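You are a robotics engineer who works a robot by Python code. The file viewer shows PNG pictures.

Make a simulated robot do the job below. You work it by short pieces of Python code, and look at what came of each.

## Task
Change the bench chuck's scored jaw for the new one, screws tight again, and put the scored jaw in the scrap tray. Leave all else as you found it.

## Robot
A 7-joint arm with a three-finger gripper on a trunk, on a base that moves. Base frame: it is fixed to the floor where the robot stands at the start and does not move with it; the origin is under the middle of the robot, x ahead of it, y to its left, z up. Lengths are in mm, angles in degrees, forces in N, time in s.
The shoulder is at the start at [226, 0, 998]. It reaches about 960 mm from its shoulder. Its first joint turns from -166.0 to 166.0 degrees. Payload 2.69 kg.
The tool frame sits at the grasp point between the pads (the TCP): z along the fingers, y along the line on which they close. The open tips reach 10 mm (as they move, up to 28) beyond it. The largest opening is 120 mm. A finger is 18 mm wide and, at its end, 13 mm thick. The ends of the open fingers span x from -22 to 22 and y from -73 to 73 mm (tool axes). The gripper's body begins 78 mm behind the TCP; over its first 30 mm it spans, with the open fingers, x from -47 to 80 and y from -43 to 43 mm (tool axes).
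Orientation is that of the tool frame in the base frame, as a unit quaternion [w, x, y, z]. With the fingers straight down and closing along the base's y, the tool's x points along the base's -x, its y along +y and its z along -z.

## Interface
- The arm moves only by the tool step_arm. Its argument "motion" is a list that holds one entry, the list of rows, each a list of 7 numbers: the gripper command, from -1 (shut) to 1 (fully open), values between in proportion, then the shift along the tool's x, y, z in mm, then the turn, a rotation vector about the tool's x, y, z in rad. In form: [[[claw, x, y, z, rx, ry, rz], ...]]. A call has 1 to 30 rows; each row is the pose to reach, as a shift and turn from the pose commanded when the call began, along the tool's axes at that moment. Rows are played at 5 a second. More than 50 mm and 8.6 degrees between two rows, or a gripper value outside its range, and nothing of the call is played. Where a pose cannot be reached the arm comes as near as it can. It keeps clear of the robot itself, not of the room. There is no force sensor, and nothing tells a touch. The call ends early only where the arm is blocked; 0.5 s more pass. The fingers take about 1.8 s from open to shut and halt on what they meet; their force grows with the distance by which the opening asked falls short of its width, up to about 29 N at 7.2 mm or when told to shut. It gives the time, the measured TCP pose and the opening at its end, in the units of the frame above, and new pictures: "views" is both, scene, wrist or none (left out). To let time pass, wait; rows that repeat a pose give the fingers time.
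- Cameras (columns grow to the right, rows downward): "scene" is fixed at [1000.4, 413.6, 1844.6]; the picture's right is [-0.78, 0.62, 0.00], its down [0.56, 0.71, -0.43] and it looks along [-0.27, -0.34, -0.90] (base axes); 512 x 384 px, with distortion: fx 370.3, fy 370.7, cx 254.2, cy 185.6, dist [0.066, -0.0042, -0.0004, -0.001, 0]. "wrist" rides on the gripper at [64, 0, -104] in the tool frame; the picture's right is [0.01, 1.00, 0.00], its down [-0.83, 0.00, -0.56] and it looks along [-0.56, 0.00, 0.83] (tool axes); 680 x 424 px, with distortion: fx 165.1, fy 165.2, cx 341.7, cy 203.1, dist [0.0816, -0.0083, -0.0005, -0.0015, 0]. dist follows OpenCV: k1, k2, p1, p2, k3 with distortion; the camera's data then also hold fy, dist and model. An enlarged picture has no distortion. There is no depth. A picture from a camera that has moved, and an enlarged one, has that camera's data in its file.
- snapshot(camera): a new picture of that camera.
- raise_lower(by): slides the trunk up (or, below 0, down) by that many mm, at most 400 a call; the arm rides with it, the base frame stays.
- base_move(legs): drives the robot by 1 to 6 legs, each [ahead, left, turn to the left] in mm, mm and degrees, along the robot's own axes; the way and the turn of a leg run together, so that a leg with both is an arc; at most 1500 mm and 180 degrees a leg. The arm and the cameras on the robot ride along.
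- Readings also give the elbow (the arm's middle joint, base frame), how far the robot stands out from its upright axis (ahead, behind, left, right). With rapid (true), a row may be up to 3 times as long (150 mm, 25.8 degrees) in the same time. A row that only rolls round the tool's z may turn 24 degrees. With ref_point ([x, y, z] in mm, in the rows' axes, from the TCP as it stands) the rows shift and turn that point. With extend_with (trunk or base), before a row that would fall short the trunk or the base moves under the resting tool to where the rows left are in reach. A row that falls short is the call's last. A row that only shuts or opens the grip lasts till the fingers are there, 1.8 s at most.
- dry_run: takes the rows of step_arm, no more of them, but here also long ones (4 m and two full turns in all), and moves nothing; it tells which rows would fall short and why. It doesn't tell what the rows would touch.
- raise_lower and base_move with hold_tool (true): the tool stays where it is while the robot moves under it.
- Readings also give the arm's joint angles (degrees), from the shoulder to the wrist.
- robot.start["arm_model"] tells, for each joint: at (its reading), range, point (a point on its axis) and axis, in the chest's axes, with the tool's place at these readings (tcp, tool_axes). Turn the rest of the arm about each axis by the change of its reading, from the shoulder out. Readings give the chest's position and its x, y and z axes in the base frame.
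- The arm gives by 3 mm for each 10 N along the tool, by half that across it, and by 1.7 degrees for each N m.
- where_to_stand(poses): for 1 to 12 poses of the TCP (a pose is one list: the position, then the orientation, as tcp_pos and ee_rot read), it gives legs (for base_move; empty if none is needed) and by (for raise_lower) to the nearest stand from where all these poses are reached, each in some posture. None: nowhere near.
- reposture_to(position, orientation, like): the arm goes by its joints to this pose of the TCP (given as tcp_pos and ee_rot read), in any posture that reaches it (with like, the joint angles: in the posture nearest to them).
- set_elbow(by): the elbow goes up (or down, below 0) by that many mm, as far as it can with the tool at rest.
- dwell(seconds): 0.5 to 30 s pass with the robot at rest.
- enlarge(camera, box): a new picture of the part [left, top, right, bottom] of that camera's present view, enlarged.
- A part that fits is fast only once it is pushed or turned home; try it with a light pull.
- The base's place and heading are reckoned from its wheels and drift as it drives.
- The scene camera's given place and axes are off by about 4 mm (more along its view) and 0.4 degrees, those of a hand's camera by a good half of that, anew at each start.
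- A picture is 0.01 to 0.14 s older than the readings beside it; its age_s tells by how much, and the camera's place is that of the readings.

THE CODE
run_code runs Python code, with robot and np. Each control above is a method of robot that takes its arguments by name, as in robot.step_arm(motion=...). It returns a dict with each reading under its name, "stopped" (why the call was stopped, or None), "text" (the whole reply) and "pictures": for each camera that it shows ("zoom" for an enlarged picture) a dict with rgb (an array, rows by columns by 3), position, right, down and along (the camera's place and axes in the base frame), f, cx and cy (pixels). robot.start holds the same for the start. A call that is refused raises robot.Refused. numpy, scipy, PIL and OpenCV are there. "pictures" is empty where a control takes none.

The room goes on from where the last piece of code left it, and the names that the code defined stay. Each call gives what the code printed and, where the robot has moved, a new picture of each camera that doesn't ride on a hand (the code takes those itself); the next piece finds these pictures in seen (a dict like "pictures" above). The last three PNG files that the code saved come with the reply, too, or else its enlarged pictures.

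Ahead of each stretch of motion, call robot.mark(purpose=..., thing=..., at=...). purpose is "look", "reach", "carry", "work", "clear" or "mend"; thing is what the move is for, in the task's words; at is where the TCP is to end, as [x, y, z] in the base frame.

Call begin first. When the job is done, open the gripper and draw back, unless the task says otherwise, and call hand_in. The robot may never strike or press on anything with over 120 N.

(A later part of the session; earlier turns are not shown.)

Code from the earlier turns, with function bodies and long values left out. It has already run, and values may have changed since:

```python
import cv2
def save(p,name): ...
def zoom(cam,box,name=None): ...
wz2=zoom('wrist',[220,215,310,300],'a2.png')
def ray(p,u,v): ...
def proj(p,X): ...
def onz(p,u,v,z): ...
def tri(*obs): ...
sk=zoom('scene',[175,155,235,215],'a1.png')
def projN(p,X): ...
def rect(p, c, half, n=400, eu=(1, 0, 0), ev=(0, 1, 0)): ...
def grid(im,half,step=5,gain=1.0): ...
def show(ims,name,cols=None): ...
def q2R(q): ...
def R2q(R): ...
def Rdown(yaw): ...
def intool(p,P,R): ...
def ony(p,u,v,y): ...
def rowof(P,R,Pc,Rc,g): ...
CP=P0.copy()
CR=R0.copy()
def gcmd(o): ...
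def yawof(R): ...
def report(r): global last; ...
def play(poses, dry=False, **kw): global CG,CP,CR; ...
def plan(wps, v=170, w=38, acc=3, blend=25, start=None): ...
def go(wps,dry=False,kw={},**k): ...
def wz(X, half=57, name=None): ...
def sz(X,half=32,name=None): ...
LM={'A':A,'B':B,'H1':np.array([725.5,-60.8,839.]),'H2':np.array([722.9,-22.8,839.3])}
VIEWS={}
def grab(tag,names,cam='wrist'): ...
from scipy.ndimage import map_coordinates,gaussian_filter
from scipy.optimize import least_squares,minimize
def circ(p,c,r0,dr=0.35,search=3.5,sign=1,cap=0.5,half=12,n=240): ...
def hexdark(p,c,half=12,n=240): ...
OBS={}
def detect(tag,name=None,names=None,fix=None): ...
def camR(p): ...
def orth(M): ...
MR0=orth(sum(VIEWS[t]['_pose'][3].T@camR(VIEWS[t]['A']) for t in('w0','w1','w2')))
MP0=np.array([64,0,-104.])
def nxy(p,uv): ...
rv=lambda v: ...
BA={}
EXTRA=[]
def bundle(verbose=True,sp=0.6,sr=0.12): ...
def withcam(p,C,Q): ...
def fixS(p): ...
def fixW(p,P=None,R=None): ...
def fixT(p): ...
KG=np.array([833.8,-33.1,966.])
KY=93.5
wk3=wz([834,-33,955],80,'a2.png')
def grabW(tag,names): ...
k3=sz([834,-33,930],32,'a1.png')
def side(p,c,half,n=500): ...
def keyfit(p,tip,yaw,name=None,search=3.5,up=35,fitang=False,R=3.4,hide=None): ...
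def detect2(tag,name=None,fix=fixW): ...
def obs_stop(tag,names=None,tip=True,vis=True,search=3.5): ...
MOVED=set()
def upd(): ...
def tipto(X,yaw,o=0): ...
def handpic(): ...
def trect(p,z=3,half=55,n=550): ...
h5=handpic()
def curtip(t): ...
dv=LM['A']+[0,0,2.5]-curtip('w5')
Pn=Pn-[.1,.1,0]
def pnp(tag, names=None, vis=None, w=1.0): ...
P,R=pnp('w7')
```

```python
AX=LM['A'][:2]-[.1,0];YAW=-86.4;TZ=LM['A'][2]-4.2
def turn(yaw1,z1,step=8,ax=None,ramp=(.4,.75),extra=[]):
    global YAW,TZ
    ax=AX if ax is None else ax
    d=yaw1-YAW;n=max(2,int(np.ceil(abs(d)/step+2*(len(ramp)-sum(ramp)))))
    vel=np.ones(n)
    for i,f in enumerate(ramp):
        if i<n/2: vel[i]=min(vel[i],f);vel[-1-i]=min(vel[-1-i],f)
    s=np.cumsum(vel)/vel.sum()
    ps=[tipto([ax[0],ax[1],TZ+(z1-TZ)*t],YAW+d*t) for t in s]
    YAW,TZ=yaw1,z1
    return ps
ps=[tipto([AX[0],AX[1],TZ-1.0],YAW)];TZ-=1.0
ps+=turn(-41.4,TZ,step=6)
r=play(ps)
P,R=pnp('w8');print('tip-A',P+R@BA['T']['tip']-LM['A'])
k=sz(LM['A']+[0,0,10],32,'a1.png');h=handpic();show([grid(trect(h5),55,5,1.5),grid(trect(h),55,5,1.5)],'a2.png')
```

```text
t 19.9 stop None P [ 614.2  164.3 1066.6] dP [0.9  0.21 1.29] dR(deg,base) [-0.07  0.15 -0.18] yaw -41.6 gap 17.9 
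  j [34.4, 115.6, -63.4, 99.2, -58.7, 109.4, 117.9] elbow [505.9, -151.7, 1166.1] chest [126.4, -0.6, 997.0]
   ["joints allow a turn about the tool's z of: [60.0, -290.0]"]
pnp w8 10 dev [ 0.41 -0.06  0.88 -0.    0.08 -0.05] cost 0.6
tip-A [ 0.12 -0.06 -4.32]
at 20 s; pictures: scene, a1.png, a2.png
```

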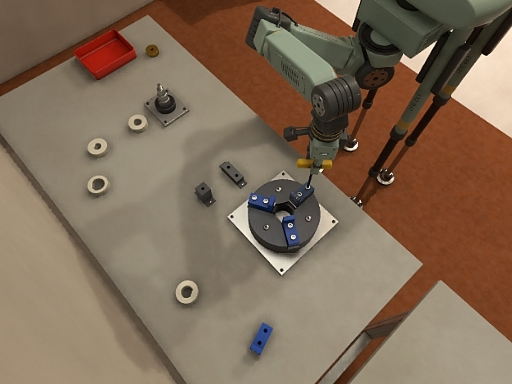

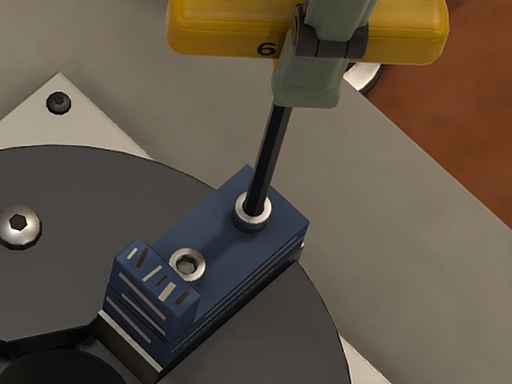

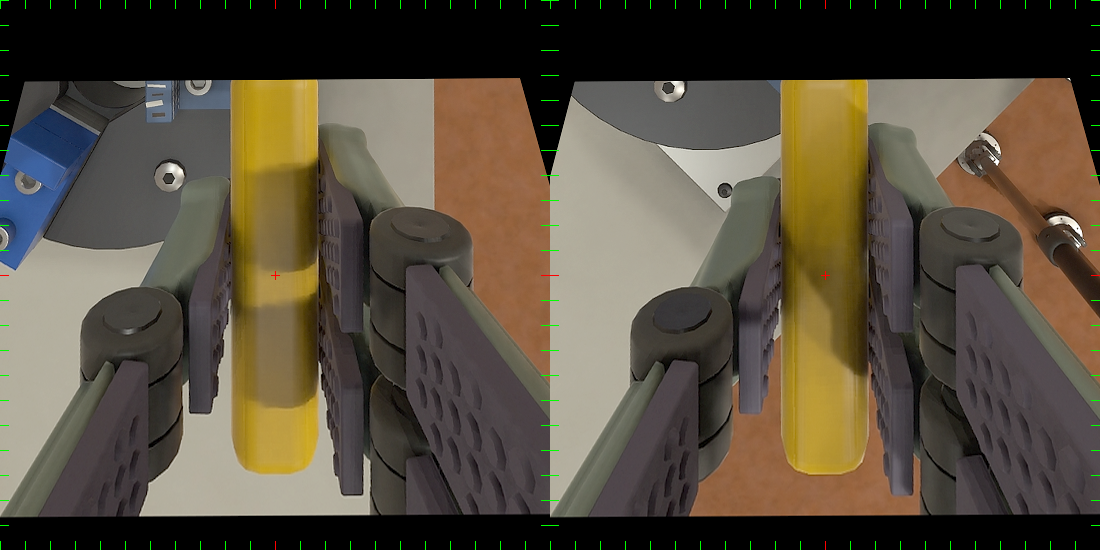

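```python
y0,t0=YAW,TZ
ps=turn(233.6,TZ+1.0,step=20)
try:
    r=play(ps)
except robot.Refused as e:
    print('refused',e);YAW,TZ=y0,t0
P,R=pnp('w9');print('tip-A',P+R@BA['T']['tip']-LM['A'])
def headz(n,name=None,guess=0):
    k=sz(LM[n]+[0,0,10],32);p=fixS(k);best=[]
    g=gaussian_filter(np.log(p['rgb'].astype(float).mean(2)+12),1.0)
    d=LM[n]-p['position'];a0=np.arctan2(-d[1],-d[0]);th=a0+np.radians(np.r_[-110:111:5])
    cs=np.stack([np.cos(th),np.sin(th),0*th],1)
    for dz in np.arange(-1,25,.05):
        c=LM[n]+[0,0,dz];f=lambda r:map_coordinates(g,projN(p,c+r*cs).T[::-1],order=1)
        best.append((np.mean(np.sqrt(np.clip(f(5.7)-f(6.7),0,None)))+np.mean(np.sqrt(np.clip(f(4.25)-f(3.3),0,None))),dz))
    dz=max(best)[1];print(n,'head rise %.2f'%dz,'score %.2f'%max(best)[0])
    if name: show([grid(rect(p,LM[n]+[0,0,dz],14,420),14,2,1.4),cv2.resize(k['rgb'],(560,420))],name)
    return dz
headz('A','a1.png');headz('R_o')
```

```text
t 23.5 stop None P [ 612.9  164.2 1068.6] dP [-1.11 -0.56  2.29] dR(deg,base) [-0.31  0.1   0.25] yaw -126.2 gap 17.9 
  j [30.6, 109.8, -59.3, 98.8, -63.1, 115.4, -153.9] elbow [524.3, -145.5, 1136.8] chest [124.9, -0.3, 997.6]
   ["joints allow a turn about the tool's z of: [330.0, -10.0]"]
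pnp w9 9 dev [ 0.45  0.43  0.92 -0.2   0.13  0.08] cost 0.8
tip-A [ 0.03 -0.08 -3.28]
A head rise 1.55 score 2.13
R_o head rise -0.15 score 1.78
at 23 s; pictures: scene, a1.png
```

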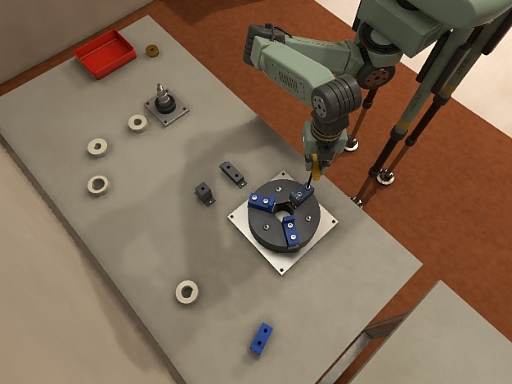

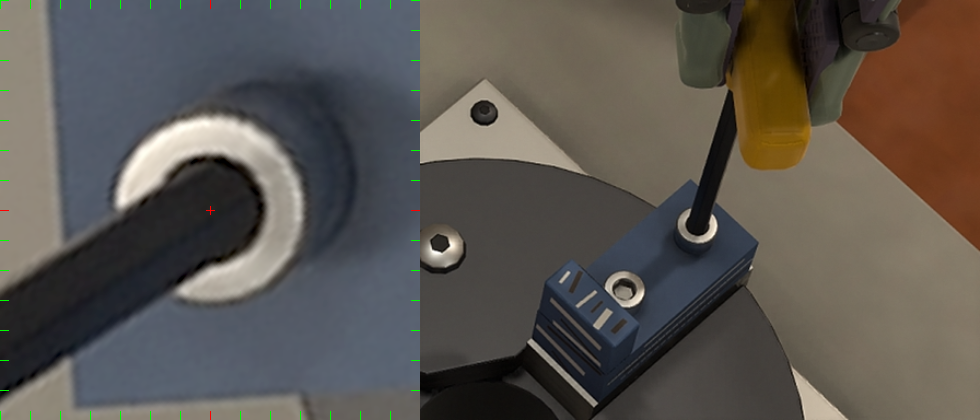

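```python
DEPTH=4.45
def tipnow(tag):
    P,R=pnp(tag);return P+R@BA['T']['tip']
def lift_swing(top,yaw1,back):
    # top: z of the screw's top; back: unload the flank first
    global YAW,TZ
    ps=[tipto([*AX,top-2.5],YAW+back*.7),tipto([*AX,top+1.5],YAW+back),tipto([*AX,top+3.5],YAW+back)]
    YAW+=back;TZ=top+3.5
    ps+=turn(yaw1,top+2.5,step=23)
    return ps
ZA=LM['A'][2];rise=1.15
r=play(lift_swing(ZA+rise,-73.4,-6))
t=tipnow('w10');print(t-LM['A'])
headz('A','a1.png')
k=sz(LM['A']+[0,0,10]);c,_,_=keyfit(k,t,YAW,'a2.png',R=3.25,search=1.2);print(c-LM['A'])
```

```text
t 27.5 stop None P [ 614.2  163.4 1074.9] dP [ 0.76 -1.07  0.74] dR(deg,base) [-0.07 -0.09 -0.02] yaw -73.4 gap 17.9 
  j [37.4, 122.5, -67.4, 98.1, -53.5, 104.2, 145.4] elbow [478.5, -153.7, 1203.0] chest [125.3, -0.2, 997.1]
   ["joints allow a turn about the tool's z of: [20.0, -320.0]"]
pnp w10 10 dev [ 1.08  0.57  0.05  0.07 -0.05  0.09] cost 0.8
[1.11 0.74 3.7 ]
A head rise 2.65 score 1.68
tip [615.03 164.76 928.89] tilt%%/ang/R [-1.85  0.08  3.19] score 2.33
[0.91 0.73 3.7 ]
at 27 s; pictures: scene, a1.png, a2.png
```

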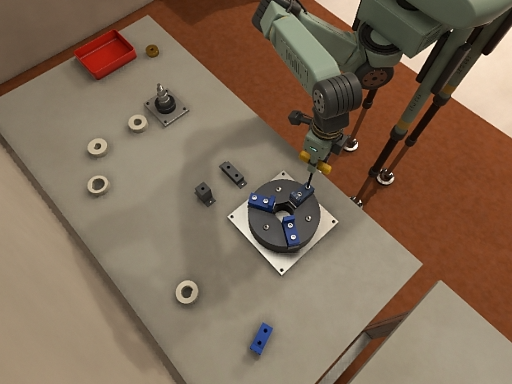

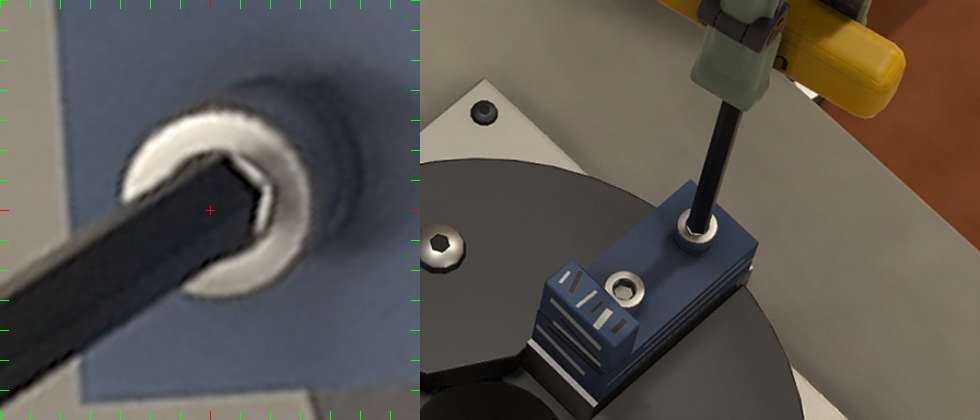

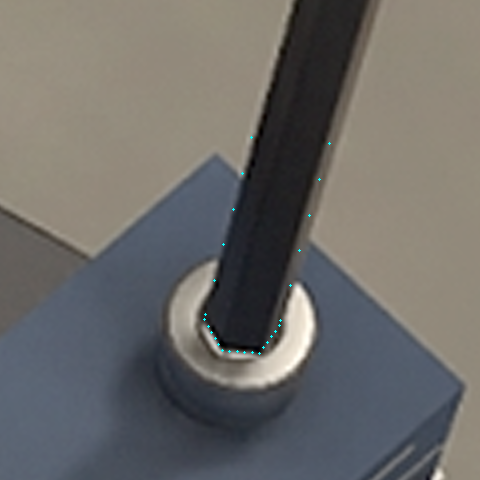

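```python
def headz(n,name=None,k=None,lo=-1,hi=25):
    k=k or sz(LM[n]+[0,0,10],32);p=fixS(k);best=[]
    g=gaussian_filter(np.log(p['rgb'].astype(float).mean(2)+12),.8)
    d=LM[n]-p['position'];a0=np.arctan2(-d[1],-d[0]);th=a0+np.radians(np.r_[-125:126:5])
    cs=np.stack([np.cos(th),np.sin(th),0*th],1)
    for dz in np.arange(lo,hi,.05):
        c=LM[n]+[0,0,dz];f=lambda r:map_coordinates(g,projN(p,c+r*cs).T[::-1],order=1)
        best.append((np.mean(np.clip(f(5.95)-f(6.45),0,None)**.7),dz))
    dz=max(best)[1];print(n,'head rise %.2f'%dz,'score %.2f'%max(best)[0])
    if name: show([grid(rect(p,LM[n]+[0,0,dz],14,420),14,2,1.4),cv2.resize(k['rgb'],(560,420))],name)
    return dz
headz('A');headz('R_o');headz('L_o');headz('A',k=VIEWS['s']['A'])
t=tipnow('w10b');print(t-LM['A'])
r=robot.snapshot(camera='wrist');print(r['text'])
```

```text
A head rise 1.35 score 0.66
R_o head rise 0.15 score 0.76
L_o head rise 0.40 score 0.82
A head rise 0.20 score 0.71
pnp w10b 10 dev [ 1.09  0.56  0.06  0.07 -0.05  0.09] cost 0.7
[1.11 0.74 3.71]
taken
at 27 s; pictures: 370_zoom.png, 372_zoom.png, 374_zoom.png
```

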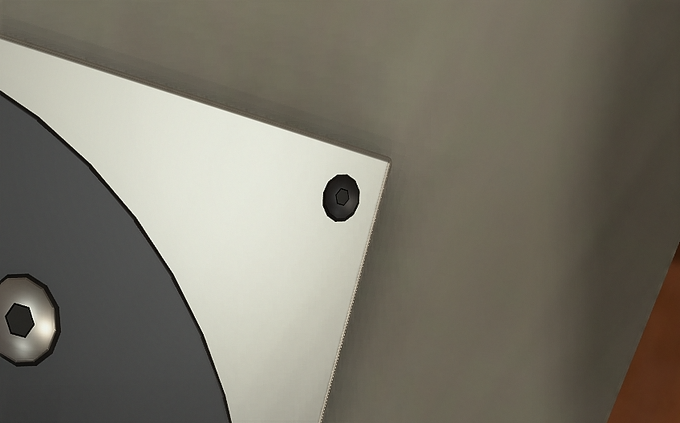

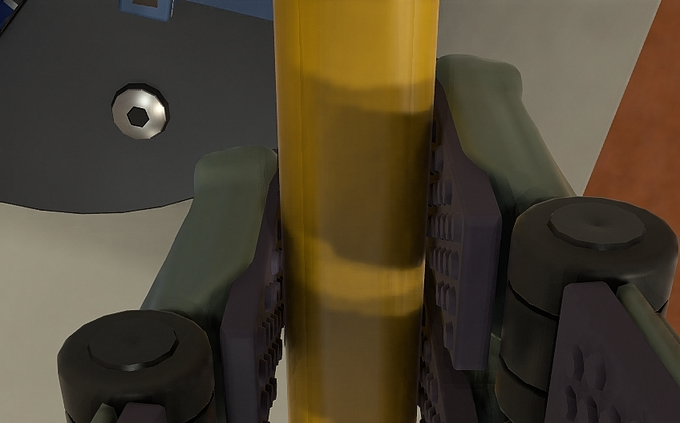

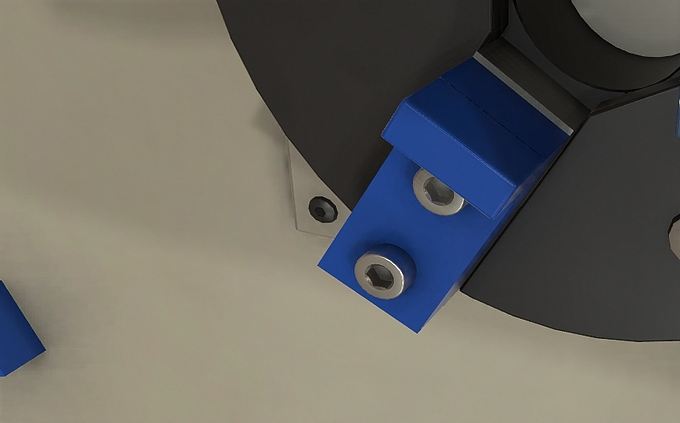

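```python
def enter(n,top,t,tag,tol=0.45):
    # t: measured tip now
    global TZ
    c=LM[n][:2];off=np.zeros(2)
    for i in range(3):
        e=t[:2]-c
        if np.linalg.norm(e)<tol: break
        off=off-e*(0.55 if i==0 else 0.8)
        TZ=top+0.9
        play([tipto([*(AX+off),TZ],YAW)])
        t=tipnow(tag+'h%d'%i);print('tip',t-LM[n])
    play([tipto([*(AX+off),top-1],YAW),tipto([*(AX+off*.7),top-3.2],YAW),tipto([*(AX+off*.3),top-DEPTH-.6],YAW)]);TZ=top-DEPTH-.6
    t=tipnow(tag+'i');print('in',t-LM[n],'depth',top-t[2])
    return top-t[2]
d=enter('A',ZA+1.15,t,'w11')
k=sz(LM['A']+[0,0,10],32,'a1.png')
```

```text
t 27.9 stop None P [ 614.3  163.  1074.7] dP [ 1.47 -1.06  2.14] dR(deg,base) [-0.14 -0.18 -0.02] yaw -73.4 gap 17.9 
  j [37.6, 122.4, -67.4, 98.4, -53.6, 104.0, 145.5] elbow [481.5, -157.4, 1201.2] chest [125.2, -0.2, 997.1]
   ["joints allow a turn about the tool's z of: [20.0, -320.0]"]
pnp w11h0 10 dev [ 1.07  0.26  0.22  0.05 -0.08  0.04] cost 0.7
tip [ 0.56 -0.02  2.27]
t 28.6 stop None P [ 611.6  162.8 1074.6] dP [-0.78 -1.28  2.04] dR(deg,base) [-0.07 -0.09 -0.02] yaw -73.4 gap 17.9 
  j [37.8, 122.4, -67.2, 98.7, -53.5, 104.0, 145.7] elbow [480.8, -154.0, 1202.1] chest [125.3, -0.2, 997.1]
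   ["joints allow a turn about the tool's z of: [20.0, -320.0]"]
pnp w11h1 10 dev [ 0.54 -0.4  -0.    0.09 -0.03  0.04] cost 0.6
tip [-0.54 -0.56  2.05]
t 28.8 stop None P [ 611.5  162.9 1074.7] dP [-1.32 -1.63  2.14] dR(deg,base) [-0.07 -0.09 -0.02] yaw -73.4 gap 17.9 
  j [37.8, 122.4, -67.2, 98.7, -53.5, 104.0, 145.7] elbow [480.8, -154.0, 1202.1] chest [125.2, -0.2, 997.1]
   ["joints allow a turn about the tool's z of: [20.0, -320.0]"]
pnp w11h2 10 dev [-0.27 -0.5  -0.03  0.07 -0.05  0.07] cost 0.9
tip [-0.86 -0.25  2.02]
t 29.6 stop None P [ 614.3  162.8 1068. ] dP [ 1.05 -1.69  1.39] dR(deg,base) [-0.16 -0.02 -0.02] yaw -73.4 gap 17.9 
  j [37.7, 122.1, -67.7, 99.2, -53.8, 103.5, 145.8] elbow [482.6, -154.7, 1200.5] chest [125.1, -0.3, 997.2]
   ["joints allow a turn about the tool's z of: [20.0, -320.0]"]
pnp w11i 9 dev [ 0.31  0.01  0.66 -0.01 -0.02  0.05] cost 0.4
in [ 0.07 -0.   -3.24] depth 4.392083315393961
at 30 s; pictures: scene, a1.png
```

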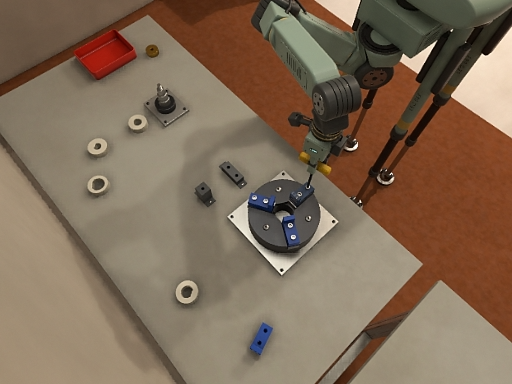

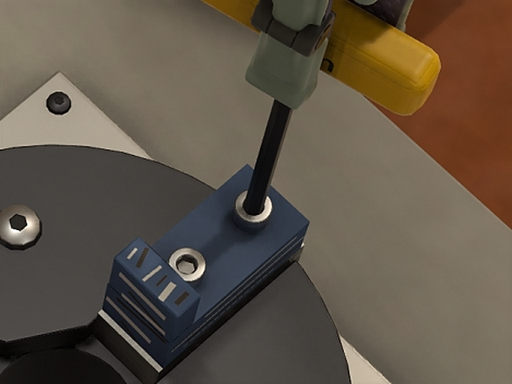

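```python
def enter_rows(top,off=(0,0)):
    global TZ
    off=np.array(off,float)
    ps=[tipto([*(AX+off*f),top+h],YAW) for h,f in ((1.6,1),(.9,1),(.2,1),(-1.5,.8),(-3.4,.5),(-DEPTH-.6,0))];TZ=top-DEPTH-.6
    return ps
cnt=[20]
def tg():
    cnt[0]+=1;return 'w%d'%cnt[0]
top=ZA+1.15
def cycle(n,top,y0=-73.4,y1=233.6):
    top1=top+1.04
    r=play(turn(y1,top1-DEPTH-.6,step=22))
    t=tipnow(tg());print('end of stroke: rise by tip %.2f'%(t[2]+4.4-LM[n][2]),t-LM[n]);hz=headz(n)
    return t[2]+4.4
def reenter(n,top,y0=-73.4,back=-6):
    r=play(lift_swing(top,y0,back)+enter_rows(top))
    t=tipnow(tg());print('in',t-LM[n],'depth %.2f'%(top-t[2]));return top-t[2]
top=cycle('A',top)
d=reenter('A',top)
k=sz(LM['A']+[0,0,10],32,'a1.png')
```

```text
t 33.5 stop None P [ 615.4  163.8 1069.9] dP [ 1.39 -0.96  2.25] dR(deg,base) [-0.31  0.1   0.15] yaw -126.3 gap 17.9 
  j [30.7, 110.1, -59.4, 98.8, -62.8, 115.2, -153.9] elbow [525.7, -142.7, 1139.0] chest [125.2, -0.2, 997.8]
   ["joints allow a turn about the tool's z of: [330.0, -10.0]"]
pnp w21 9 dev [ 0.35  0.26  0.66 -0.12  0.08  0.03] cost 0.7
end of stroke: rise by tip 2.20 [ 0.04 -0.05 -2.2 ]
A head rise 2.40 score 0.72
t 38.4 stop None P [ 614.5  164.8 1070. ] dP [1.06 0.33 2.34] dR(deg,base) [-0.12  0.23  0.07] yaw -73.3 gap 17.9 
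  j [36.3, 119.3, -66.0, 99.0, -55.8, 106.0, 147.4] elbow [492.7, -157.4, 1184.7] chest [125.2, -0.6, 999.5]
   ["joints allow a turn about the tool's z of: [20.0, -320.0]"]
pnp w22 10 dev [ 0.63 -0.14  0.59  0.04  0.18  0.1 ] cost 0.7
in [ 0.07 -0.03 -2.26] depth 4.46
at 38 s; pictures: scene, a1.png
```

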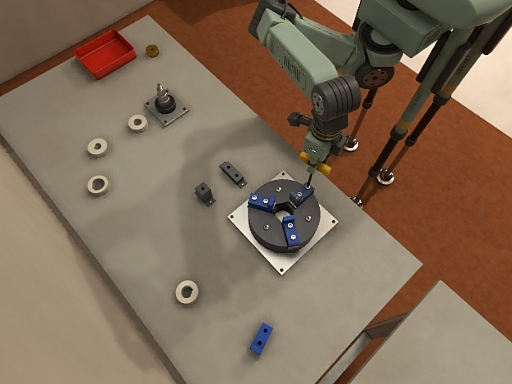

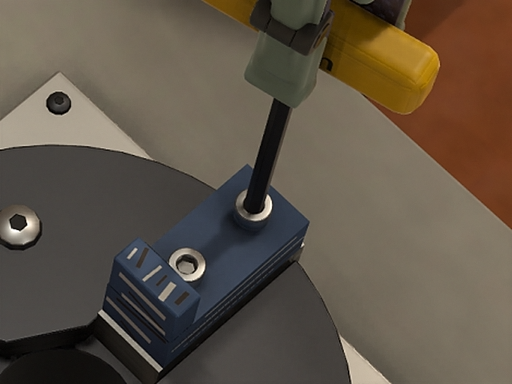

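```python
def unscrew(n,top,maxn=3):
    for i in range(maxn):
        t1=cycle(n,top);gain=t1-top;top=t1;print('== gain %.2f rise %.2f'%(gain,top-LM[n][2]))
        if gain<0.8: return top,'stopped rising'
        d=reenter(n,top)
        if abs(d-4.45)>0.5: return top,'entry odd'
    return top,'in socket'
top,state=unscrew('A',top,3);print(state)
k=sz(LM['A']+[0,0,10],32,'a1.png')
```

```text
t 42.0 stop None P [ 614.3  164.3 1071.3] dP [ 0.29 -0.46  2.6 ] dR(deg,base) [-0.1  -0.05  0.04] yaw -126.4 gap 17.9 
  j [31.5, 110.9, -59.8, 99.0, -62.2, 114.1, -154.5] elbow [522.6, -146.7, 1144.8] chest [125.2, -0.8, 999.5]
   ["joints allow a turn about the tool's z of: [330.0, -10.0]"]
pnp w23 9 dev [ 0.33 -0.1   0.61  0.   -0.03 -0.04] cost 0.7
end of stroke: rise by tip 3.20 [ 0.31 -0.09 -1.2 ]
A head rise 3.50 score 0.71
== gain 1.00 rise 3.20
t 47.2 stop None P [ 613.9  163.4 1070.5] dP [ 0.46 -1.07  1.84] dR(deg,base) [ 0.02 -0.16  0.07] yaw -73.3 gap 17.9 
  j [37.2, 121.0, -66.7, 99.2, -54.7, 104.6, 146.4] elbow [485.2, -155.7, 1195.6] chest [125.9, -0.1, 998.8]
   ["joints allow a turn about the tool's z of: [20.0, -320.0]"]
pnp w24 10 dev [-0.29 -0.11  0.62  0.09 -0.2   0.18] cost 0.8
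in [ 0.13  0.11 -1.23] depth 4.42
t 50.8 stop None P [ 614.6  163.9 1070.6] dP [ 0.59 -0.86  0.9 ] dR(deg,base) [0.05 0.15 0.15] yaw -126.3 gap 17.9 
  j [30.4, 109.7, -58.7, 98.4, -63.1, 115.9, -153.8] elbow [529.1, -143.1, 1133.8] chest [126.1, 0.4, 997.6]
   ["joints allow a turn about the tool's z of: [330.0, -10.0]"]
pnp w25 9 dev [ 0.62 -0.16  0.64  0.03  0.15  0.08] cost 0.8
end of stroke: rise by tip 4.23 [ 0.15 -0.09 -0.17]
A head rise 4.55 score 0.70
== gain 1.03 rise 4.23
t 55.8 stop None P [ 614.   164.1 1069.2] dP [ 0.56 -0.37 -0.49] dR(deg,base) [-0.07 -0.09 -0.09] yaw -73.5 gap 17.9 
  j [37.6, 122.2, -67.6, 98.9, -53.7, 103.7, 145.7] elbow [484.3, -155.0, 1202.9] chest [125.1, -0.7, 999.2]
   ["joints allow a turn about the tool's z of: [20.0, -320.0]"]
pnp w26 10 dev [ 0.18 -0.04  0.68  0.   -0.05  0.01] cost 0.5
in [ 0.21 -0.02 -0.14] depth 4.37
t 59.5 stop None P [ 614.4  162.3 1072.5] dP [ 0.39 -2.46  1.77] dR(deg,base) [0.1  0.05 0.15] yaw -126.3 gap 17.9 
  j [31.0, 110.1, -58.9, 98.5, -62.7, 115.2, -154.2] elbow [524.3, -145.2, 1139.5] chest [125.9, -0.1, 997.2]
   ["joints allow a turn about the tool's z of: [330.0, -10.0]"]
pnp w27 9 dev [ 0.9  -0.97  0.41  0.27  0.13  0.1 ] cost 0.9
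end of stroke: rise by tip 5.03 [ 0.46 -0.27  0.63]
A head rise 4.85 score 0.59
== gain 0.80 rise 5.03
t 64.5 stop None P [ 612.7  164.  1072.6] dP [-0.74 -0.47  2.11] dR(deg,base) [-0.07 -0.09  0.07] yaw -73.3 gap 17.9 
  j [36.3, 119.5, -65.7, 98.9, -55.7, 106.2, 147.6] elbow [493.5, -155.6, 1189.3] chest [126.0, 0.3, 998.9]
   ["joints allow a turn about the tool's z of: [20.0, -320.0]"]
pnp w28 10 dev [-0.21  0.22  0.69  0.03 -0.06 -0.02] cost 0.8
in [-0.17  0.29  0.67] depth 4.36
in socket
at 65 s; pictures: scene, a1.png
```

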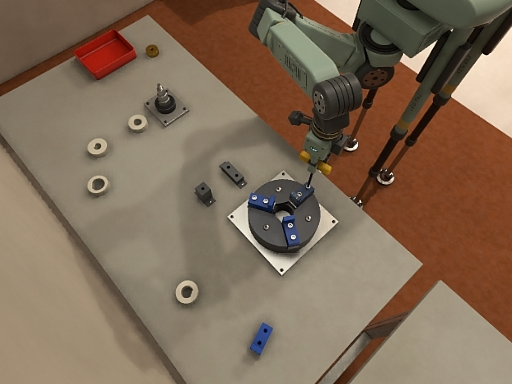

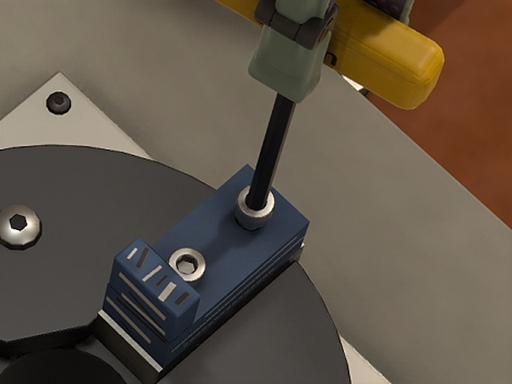

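```python
r=play(turn(-73.4+127,top+.3-DEPTH-.6,step=22))
t=tipnow(tg());print('rise by tip %.2f'%(t[2]+4.4-LM['A'][2]),t-LM['A']);headz('A','a1.png')
```

```text
t 66.5 stop None P [ 614.3  162.  1070.9] dP [ 0.27 -1.31  0.11] dR(deg,base) [-0.2  -0.1  -0.01] yaw 53.6 gap 17.9 
  j [32.8, 113.2, -61.4, 98.8, -60.6, 112.2, 24.2] elbow [512.8, -149.9, 1156.8] chest [126.0, -0.3, 999.9]
   ["joints allow a turn about the tool's z of: [150.0, -190.0]"]
pnp w29 11 dev [ 0.49  0.25  0.17 -0.17  0.02  0.15] cost 0.8
rise by tip 4.85 [ 0.34 -0.17  0.45]
A head rise 4.90 score 0.60
at 67 s; pictures: scene, a1.png
```

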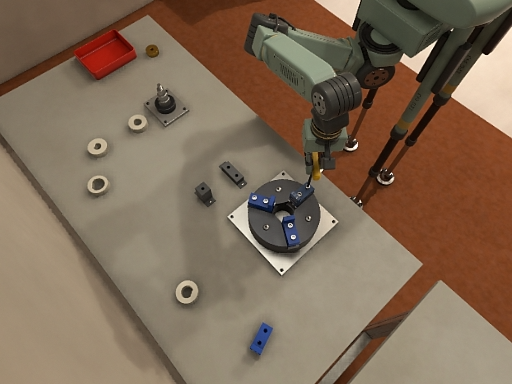

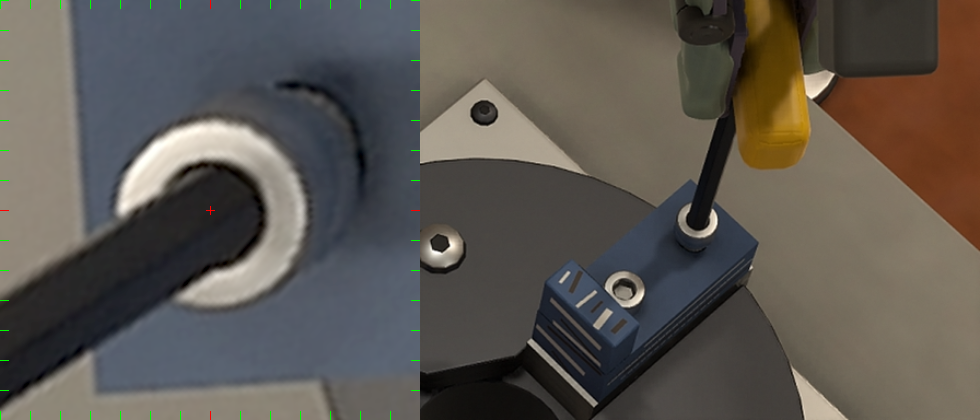

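```python
top=ZA+4.9
ps=[tipto([*AX,top-2.5],YAW-4),tipto([*AX,top+1.5],YAW-6),tipto([*AX,top+6],YAW-6),tipto([*AX,top+9],YAW-6)];YAW-=6;TZ=top+9
r=play(ps)
headz('A','a1.png')
```

```text
t 67.8 stop None P [ 614.9  164.2 1085.5] dP [0.95 0.88 1.09] dR(deg,base) [ 0.14 -0.31  0.2 ] yaw 47.8 gap 17.9 
  j [33.1, 115.1, -61.3, 97.2, -59.4, 112.1, 29.0] elbow [511.7, -145.9, 1168.9] chest [126.2, -0.1, 999.7]
   ["joints allow a turn about the tool's z of: [140.0, -200.0]"]
A head rise 4.85 score 0.73
at 68 s; pictures: scene, a1.png
```

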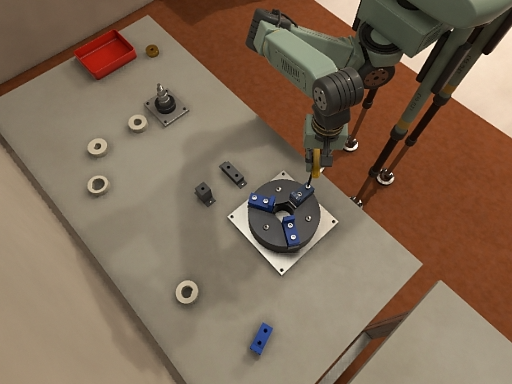

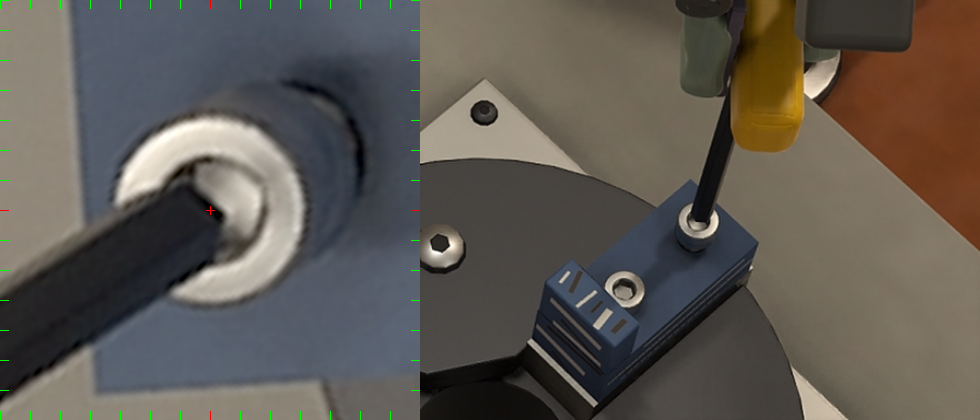

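```python
robot.mark(purpose='work',thing='inner screw of the scored jaw, loosened with the hex key',at=[646,166,1066])
MOVED.add('B');ZB=LM['B'][2]
AX0=AX.copy();AX=LM['B'][:2]-[.1,0]
y0=YAW;ps=turn(-86.4,ZB+2.5,step=18);n=len(ps)
ps2=[]
for i,(P,R,o) in enumerate(ps):
    f=min(1,(i+1)/(n-1));f=f*f*(3-2*f);g=(i+1)/n
    z=ZA+14+(ZB+2.5-ZA-14)*g**2.5
    ps2.append(tipto([*(AX0+(AX-AX0)*f),z],yawof(R)))
r=play(ps2+[tipto([*AX,ZB+1.6],YAW),tipto([*AX,ZB+1.2],YAW)]);TZ=ZB+1.2
t=tipnow(tg());print(t-LM['B'])
k=sz(LM['B']+[0,0,10]);c,_,_=keyfit(k,t,YAW,'a2.png',R=3.25,search=1.2);print(c-LM['B'])
```

```text
Traceback (most recent call last):
  File "code34", line 11, in <module>
    r=play(ps2+[tipto([*AX,ZB+1.6],YAW),tipto([*AX,ZB+1.2],YAW)]);TZ=ZB+1.2
  File "code9", line 24, in play
    r=robot.step_arm(motion=[rows],**kw)
Refused: row 2 steps farther than a row can; nothing moved
at 68 s; pictures: scene
```

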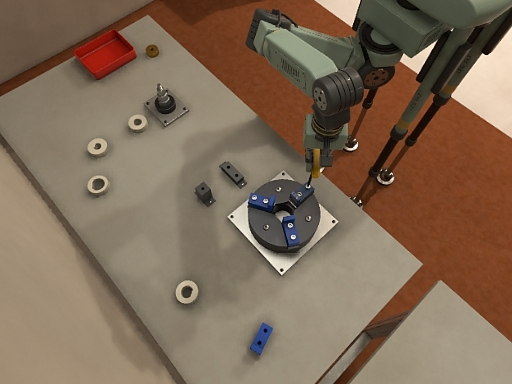

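```python
YAW=y0;ps=turn(-86.4,ZB+2.5,step=8.4,ramp=(.6,));n=len(ps)
ps2=[]
for i,(P,R,o) in enumerate(ps):
    f=min(1,(i+1)/(n-1));f=f*f*(3-2*f);g=(i+1)/n
    z=ZA+14+(ZB+2.5-ZA-14)*g**2.5
    ps2.append(tipto([*(AX0+(AX-AX0)*f),z],yawof(R)))
r=play(ps2+[tipto([*AX,ZB+1.6],YAW),tipto([*AX,ZB+1.2],YAW)]);TZ=ZB+1.2
t=tipnow(tg());print(t-LM['B'])
k=sz(LM['B']+[0,0,10]);c,_,_=keyfit(k,t,YAW,'a2.png',R=3.25,search=1.2);print(c-LM['B'])
```

```text
t 71.9 stop None P [ 644.9  166.1 1073.4] dP [-0.7  -0.53  1.65] dR(deg,base) [-0.16 -0.01 -0.2 ] yaw -86.6 gap 17.9 
  j [34.7, 121.9, -70.8, 93.0, -55.9, 104.7, 155.0] elbow [492.5, -143.2, 1200.0] chest [125.9, 0.0, 998.7]
   ["joints allow a turn about the tool's z of: [10.0, -330.0]"]
pnp w30 9 dev [-0.69 -0.7  -0.35  0.    0.08 -0.13] cost 0.7
[-1.   -0.7   0.85]
tip [644.76 165.5  926.08] tilt%%/ang/R [-1.44  0.11  3.3 ] score 1.72
[-1.41 -0.58  0.85]
at 72 s; pictures: scene, a2.png
```

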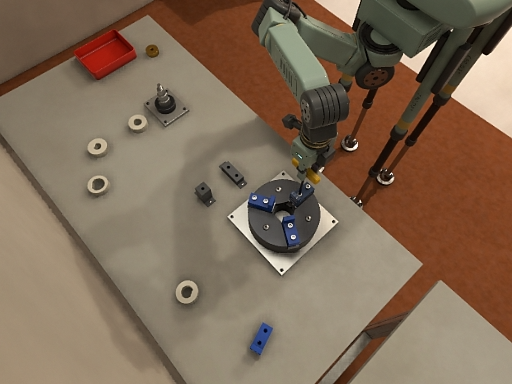

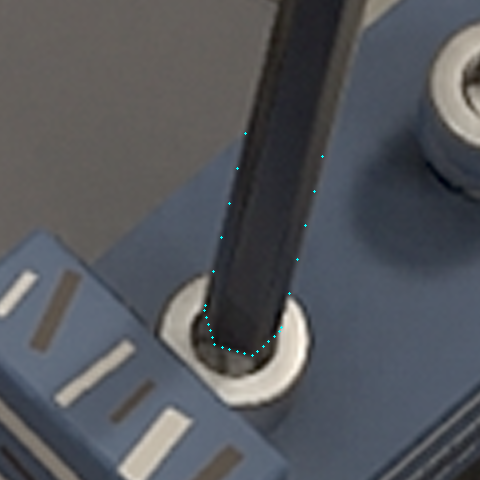

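```python
r=play(enter_rows(ZB,(.6,.35))[1:])
t=tipnow(tg());print('in',t-LM['B'],'depth %.2f'%(ZB-t[2]))
k=sz(LM['B']+[0,0,10],32,'a1.png')
```

```text
t 73.4 stop None P [ 645.2  165.3 1066.9] dP [-0.4  -1.33  1.4 ] dR(deg,base) [-0.24 -0.09 -0.2 ] yaw -86.6 gap 17.9 
  j [34.7, 121.6, -71.2, 93.6, -56.3, 104.1, 155.1] elbow [490.1, -139.7, 1198.1] chest [125.9, 0.0, 998.7]
   ["joints allow a turn about the tool's z of: [10.0, -330.0]"]
pnp w31 9 dev [-0.04  0.01  0.58 -0.09 -0.05 -0.1 ] cost 0.5
in [-0.01 -0.21 -4.47] depth 4.47
at 73 s; pictures: scene, a1.png
```

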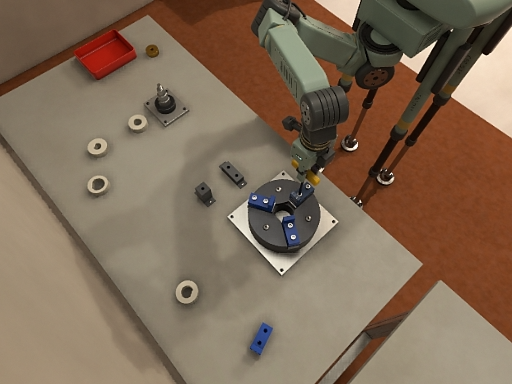

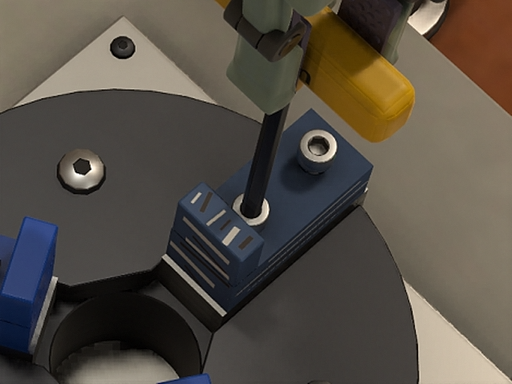

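```python
ps=turn(233.6,ZB+1.1-DEPTH-.6,step=22,ramp=(.2,.27,.27,.27,.4,.7))
# slow start only: rebuild the tail at the usual pace
ys=list(-86.4+np.cumsum([4,6,6,6,9,15]));y=ys[-1];rest=233.6-y;v=np.array([1]*12+[.75,.4]);ys+=list(y+np.cumsum(v)/v.sum()*rest)
ps=[tipto([*AX,ZB-DEPTH-.6+1.1*(y+86.4)/320],y) for y in ys]
r=play(ps)
t=tipnow(tg());top=t[2]+4.4;print('rise',top-ZB,t-LM['B'])
if abs(top-ZB-1.1)<.3:
    d=reenter('B',top)
    if abs(d-4.45)<.5: top,state=unscrew('B',top,3);print(state)
k=sz(LM['B']+[0,0,10],32,'a1.png')
```

```text
t 77.8 stop None P [ 645.5  166.  1068.9] dP [-0.56 -0.8   2.3 ] dR(deg,base) [-0.05 -0.15  0.04] yaw -126.4 gap 17.9 
  j [29.1, 110.1, -61.4, 93.4, -66.1, 115.3, -158.8] elbow [528.3, -133.9, 1137.1] chest [125.4, -1.3, 997.5]
   ["joints allow a turn about the tool's z of: [330.0, -10.0]"]
pnp w32 9 dev [-0.12 -0.35  0.61  0.07 -0.22 -0.06] cost 1.2
rise 1.057067457861308 [ 0.33 -0.17 -3.34]
t 82.7 stop None P [ 645.7  165.7 1068.9] dP [ 0.21 -0.81  2.34] dR(deg,base) [ 0.09 -0.07  0.07] yaw -73.3 gap 17.9 
  j [33.8, 118.9, -69.0, 93.6, -58.4, 106.4, 143.3] elbow [497.2, -144.2, 1182.8] chest [125.7, -0.4, 998.4]
   ["joints allow a turn about the tool's z of: [30.0, -320.0]"]
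pnp w33 9 dev [ 0.42 -0.36  0.64  0.18 -0.01  0.12] cost 0.7
in [ 0.34  0.11 -3.35] depth 4.41
t 86.3 stop None P [ 644.4  165.7 1069.2] dP [-1.66 -1.1   1.6 ] dR(deg,base) [ 0.05 -0.36  0.04] yaw -126.4 gap 17.9 
  j [29.7, 111.3, -62.2, 93.4, -65.1, 114.2, -159.2] elbow [530.0, -136.2, 1144.2] chest [125.4, 0.1, 997.7]
   ["joints allow a turn about the tool's z of: [330.0, -10.0]"]
pnp w34 9 dev [-0.45 -0.37  0.62  0.07 -0.29  0.04] cost 1.1
end of stroke: rise by tip 2.06 [ 0.18 -0.21 -2.34]
B head rise 2.85 score 0.63
== gain 1.01 rise 2.06
t 91.3 stop None P [ 644.5  166.1 1069.2] dP [-0.99 -0.41  1.63] dR(deg,base) [-0.14 -0.18  0.23] yaw -73.2 gap 17.9 
  j [34.3, 120.9, -70.3, 93.4, -56.9, 105.1, 142.3] elbow [495.7, -142.9, 1193.8] chest [126.9, -0.2, 998.4]
   ["joints allow a turn about the tool's z of: [30.0, -320.0]"]
pnp w35 9 dev [-0.05  0.24  0.62 -0.12 -0.12  0.23] cost 0.5
in [ 0.15 -0.06 -2.36] depth 4.43
t 94.9 stop None P [ 645.6  164.9 1069.9] dP [-0.46 -1.9   1.29] dR(deg,base) [ 0.21 -0.15 -0.01] yaw -126.4 gap 17.9 
  j [29.1, 110.3, -61.4, 93.1, -65.8, 115.3, -158.8] elbow [532.6, -133.5, 1136.7] chest [125.8, 0.3, 996.7]
   ["joints allow a turn about the tool's z of: [330.0, -10.0]"]
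pnp w36 9 dev [-0.11 -0.58  0.67  0.14 -0.1  -0.25] cost 1.2
end of stroke: rise by tip 3.13 [ 0.04 -0.21 -1.27]
B head rise 3.70 score 0.71
== gain 1.06 rise 3.13
t 99.8 stop None P [ 644.1  165.1 1070.8] dP [-1.39 -1.41  2.17] dR(deg,base) [-0.02 -0.41  0.07] yaw -73.3 gap 17.9 
  j [33.9, 119.6, -69.1, 93.6, -58.1, 106.2, 143.2] elbow [499.6, -144.9, 1187.4] chest [126.0, 0.1, 999.0]
   ["joints allow a turn about the tool's z of: [30.0, -320.0]"]
pnp w37 9 dev [-0.65  0.05  0.61 -0.06 -0.32  0.14] cost 0.8
in [ 0.07 -0.09 -1.31] depth 4.44
t 103.4 stop None P [ 645.5  165.5 1071.6] dP [-0.56 -1.3   1.93] dR(deg,base) [0.2  0.1  0.04] yaw -126.4 gap 17.9 
  j [29.9, 111.5, -62.5, 93.0, -64.6, 114.0, -159.5] elbow [526.6, -135.3, 1147.1] chest [126.1, 0.2, 998.8]
   ["joints allow a turn about the tool's z of: [330.0, -10.0]"]
pnp w38 9 dev [ 0.49 -0.86  0.56  0.28  0.13 -0.26] cost 1.2
end of stroke: rise by tip 4.08 [ 0.06 -0.15 -0.32]
B head rise 4.65 score 0.75
== gain 0.95 rise 4.08
t 108.4 stop None P [ 644.8  166.8 1072.5] dP [-0.69  0.29  2.92] dR(deg,base) [0.   0.   0.07] yaw -73.3 gap 17.9 
  j [34.4, 121.5, -70.7, 93.0, -56.3, 104.8, 141.9] elbow [494.8, -141.5, 1194.6] chest [126.1, 0.2, 998.7]
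   ["joints allow a turn about the tool's z of: [30.0, -320.0]"]
pnp w39 9 dev [ 0.18  0.02  0.73 -0.05  0.    0.14] cost 0.5
in [ 0.07 -0.11 -0.24] depth 4.32
in socket
at 108 s; pictures: scene, a1.png
```

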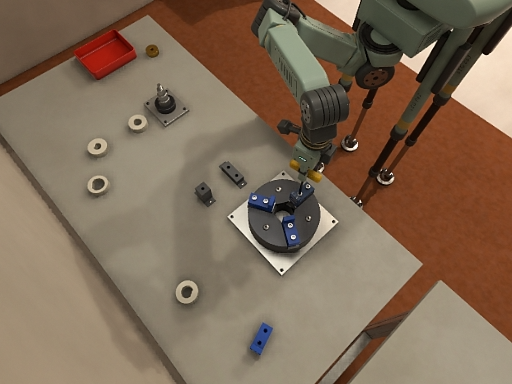

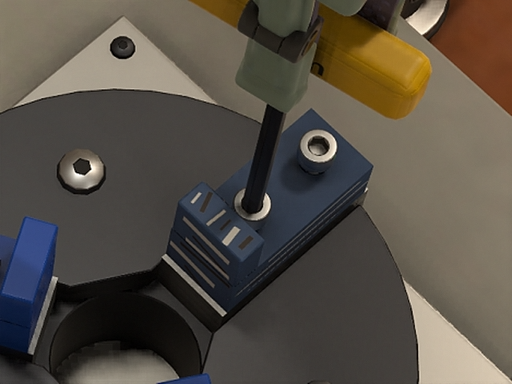

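```python
r=play(turn(238,ZB+5.0-DEPTH-.5,step=22))
t=tipnow(tg());print('rise by tip %.2f'%(t[2]+4.4-ZB),t-LM['B']);headz('B','a1.png')
h=handpic();show([grid(trect(h5),55,5,1.5),grid(trect(h),55,5,1.5)],'a2.png')
```

```text
t 111.9 stop None P [ 646.3  165.8 1072.1] dP [ 0.29 -1.    1.5 ] dR(deg,base) [ 0.21 -0.14 -0.2 ] yaw -122.2 gap 17.9 
  j [29.0, 110.0, -61.1, 93.1, -66.0, 115.6, -163.0] elbow [530.6, -132.9, 1137.0] chest [126.0, 0.2, 998.8]
   ["joints allow a turn about the tool's z of: [340.0, 0.0]"]
pnp w40 8 dev [-0.05 -0.57  0.46  0.26 -0.06 -0.14] cost 1.0
rise by tip 4.91 [-0.01  0.09  0.51]
B head rise 5.35 score 0.62
at 112 s; pictures: scene, a1.png, a2.png
```

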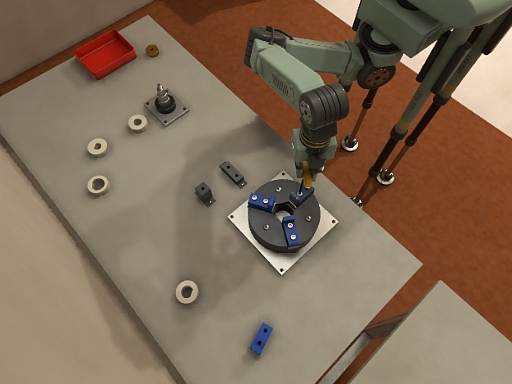

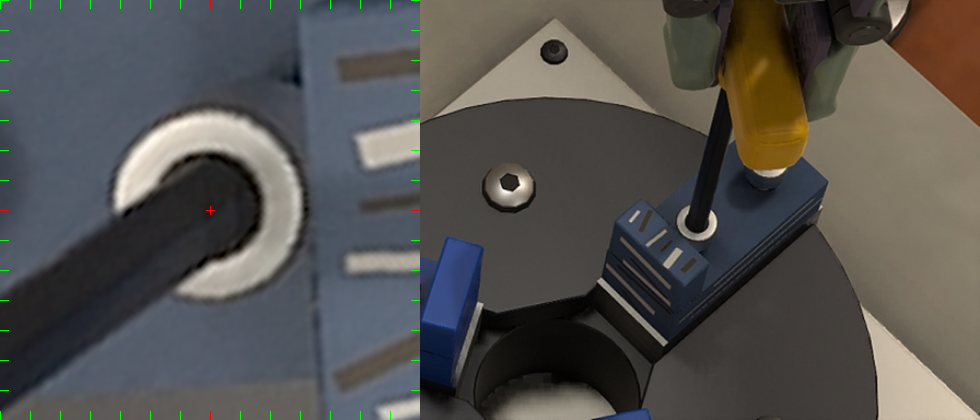

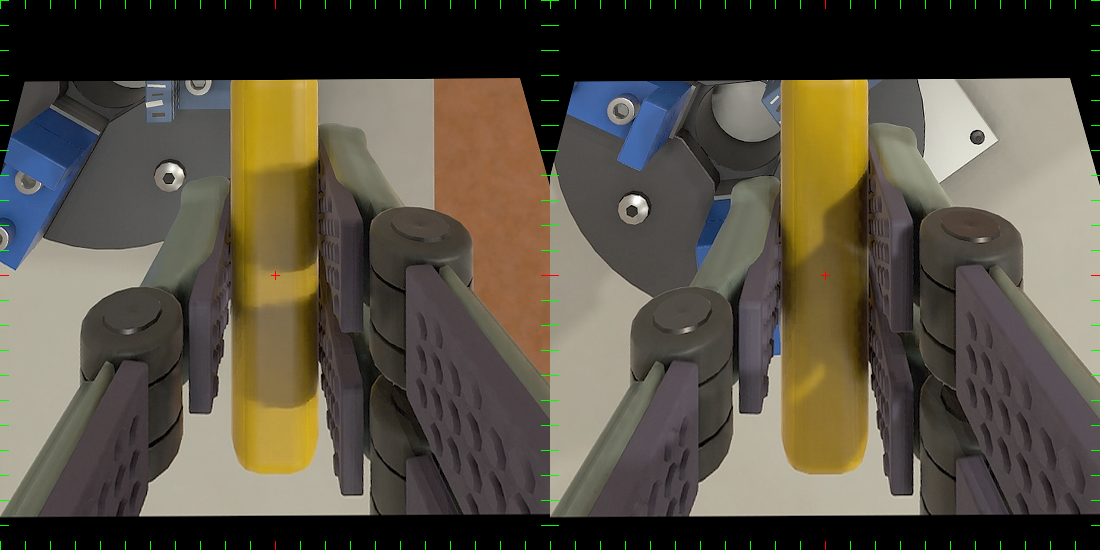

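```python
robot.mark(purpose='carry',thing='T-handle hex key back to its stand',at=[834,-33,966])
KH=tri((fixS(sk),241,214),(withcam(wz2,*BA['cam']['w0']),308,302))[0]
X,r_,s_,vis=circ(fixS(k3),KH,4.8,.3);print(KH,X,r_);KH=X
top=ZB+4.9
ps=[tipto([*AX,top-2.5],YAW-4),tipto([*AX,top+2],YAW-6),tipto([*AX,top+12],YAW-6)]
wps=[tipto([*AX,962],YAW-12),tipto([800,0,955],105),tipto([KH[0],KH[1],915],93.5),tipto([KH[0],KH[1],KH[2]+7],93.5)]
ps+=plan(wps,w=41,acc=1,start=ps[-1],blend=15)
r=play(ps)
t=tipnow(tg());print(t-KH)
k=sz(KH+[0,0,10]);c,_,_=keyfit(k,t,93.5,'a2.png',R=3.25,search=2);print(c-KH)
```

```text
[833.8 -32.6 877.3] [833.77 -32.66 877.3 ] 4.499998639724165
t 116.9 stop None P [ 833.7  -33.8 1030.6] dP [-0.54 -0.59  0.98] dR(deg,base) [-0.07 -0.25 -0.01] yaw 93.5 gap 17.9 
  j [34.8, 116.8, -89.1, 57.4, -67.4, 104.6, -67.6] elbow [506.6, -158.5, 1162.9] chest [126.0, 0.2, 998.6]
   ["joints allow a turn about the tool's z of: [240.0, -100.0]"]
pnp w41 4 dev [ 1.29  0.   -0.37 -0.09 -0.24 -0.08] cost 0.3
[ 1.89 -0.22  6.63]
tip [835.82 -32.98 883.93] tilt%%/ang/R [-0.08 -0.03  3.25] score 1.63
[ 2.05 -0.32  6.63]
at 117 s; pictures: scene, a2.png
```

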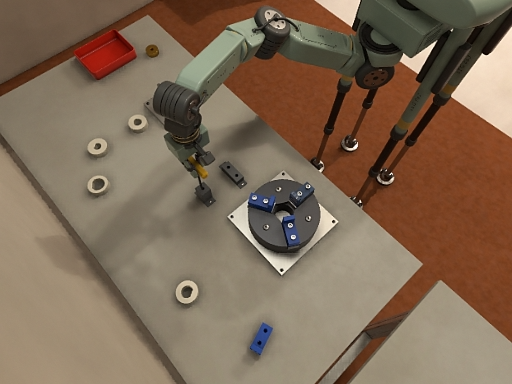

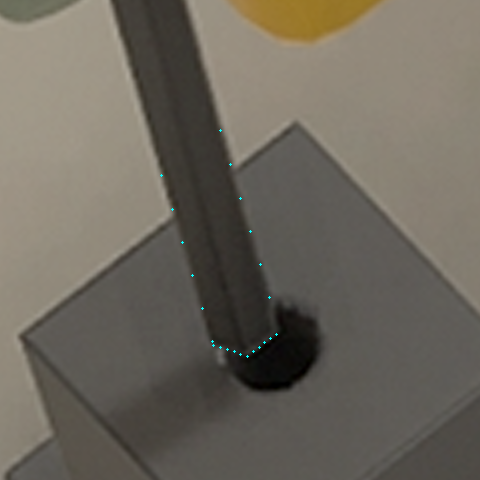

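```python
o=np.array([-1.1,.15,0])
ps=[tipto(KH+o*f+[0,0,h],93.5) for h,f in((5,1),(3,1),(1,1),(-2,1),(-6,.8))]
r=play(ps)
t=tipnow(tg());print(t-KH)
k=sz(KH+[0,0,10],32,'a1.png')
```

```text
t 118.1 stop None P [ 834.6  -34.  1017.8] dP [ 1.24 -0.91  1.18] dR(deg,base) [-0.07 -0.25 -0.01] yaw 93.5 gap 17.9 
  j [35.8, 116.9, -90.7, 59.7, -66.2, 102.6, -67.0] elbow [507.4, -157.9, 1161.6] chest [126.6, 0.0, 997.9]
   ["joints allow a turn about the tool's z of: [240.0, -100.0]"]
pnp w42 4 dev [ 1.3   0.03 -0.19 -0.09 -0.17 -0.03] cost 0.3
[ 0.84 -0.07 -6.19]
at 118 s; pictures: scene, a1.png
```

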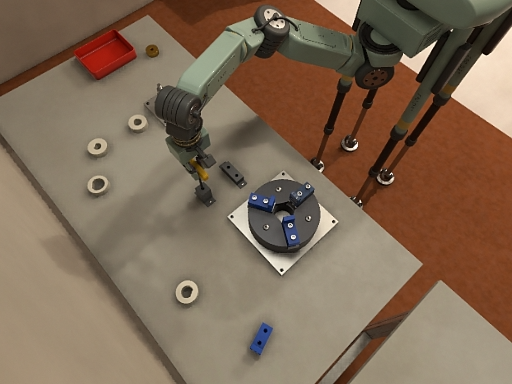

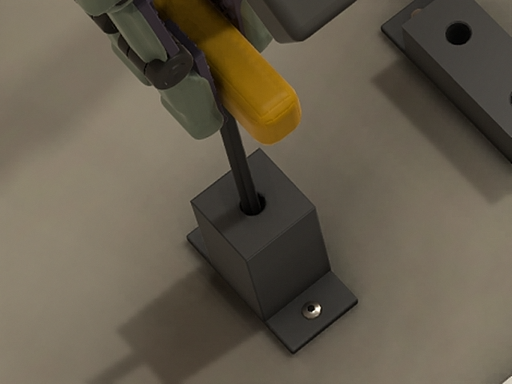

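```python
r=go([(KG+[-.5,0,0],Rdown(KY),0)],v=90,acc=2)
robot.mark(purpose='clear',thing='T-handle hex key',at=[833,-33,1015])
r=play([(CP,CR,34)])
r=go([(KG+[-.5,0,48],Rdown(KY),34)],v=130,acc=1)
robot.mark(purpose='reach',thing='outer screw of the scored jaw',at=[614,164,948])
A0=LM['A'].copy();B0=LM['B'].copy();JY=np.degrees(np.arctan2(*(B0-A0)[[1,0]]));print(JY)
r=go([([800,-5,1030],Rdown(108),32),([630,150,1010],Rdown(175),28),([A0[0],A0[1],975],Rdown(180+JY),26)],w=41,acc=1)
P,R=pnp(tg(),vis='a3.png')
w=robot.snapshot(camera='wrist')['pictures']['wrist'];save(w,'a1.png')
wa=wz(A0+[10,0,5],57,'a2.png')
```

```text
t 119.4 stop None P [833.7 -33.9 968.2] dP [ 0.4 -0.8  2.2] dR(deg,base) [-0.15 -0.33 -0.01] yaw 93.5 gap 17.9 
  j [38.3, 113.5, -91.7, 66.2, -67.9, 97.8, -64.3] elbow [505.4, -179.6, 1142.9] chest [126.4, 0.0, 998.0]
   ["joints allow a turn about the tool's z of: [240.0, -110.0]"]
t 120.5 stop None P [833.8 -33.7 965.3] dP [ 0.5 -0.6 -0.7] dR(deg,base) [-0.15 -0.33 -0.01] yaw 93.5 gap 34.0 
  j [38.5, 113.5, -91.7, 66.6, -67.9, 97.5, -64.2] elbow [508.1, -179.4, 1139.9] chest [126.6, 0.0, 997.8]
   ["joints allow a turn about the tool's z of: [240.0, -110.0]"]
t 121.6 stop None P [ 834.5  -34.7 1015.5] dP [ 1.2 -1.6  1.5] dR(deg,base) [-0.15 -0.33 -0.01] yaw 93.5 gap 34.0 
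  j [36.2, 116.5, -90.3, 60.6, -66.6, 102.3, -66.6] elbow [508.4, -161.5, 1159.9] chest [126.7, 0.1, 997.8]
   ["joints allow a turn about the tool's z of: [240.0, -100.0]"]
3.641756072378606
t 124.7 stop None P [613.1 160.9 976.2] dP [-1.02 -3.14  1.2 ] dR(deg,base) [ 0.01 -0.34 -0.21] yaw -176.6 gap 25.8 
  j [38.1, 111.9, -71.6, 110.0, -63.2, 98.5, -105.9] elbow [504.6, -176.9, 1141.6] chest [126.1, -0.0, 997.0]
   ["joints allow a turn about the tool's z of: [280.0, -70.0]"]
pnp w43 5 dev [ 0.09 -1.74 -0.89 -0.02 -0.35 -0.16] cost 1.0
at 125 s; pictures: scene, a3.png, a1.png, a2.png
```

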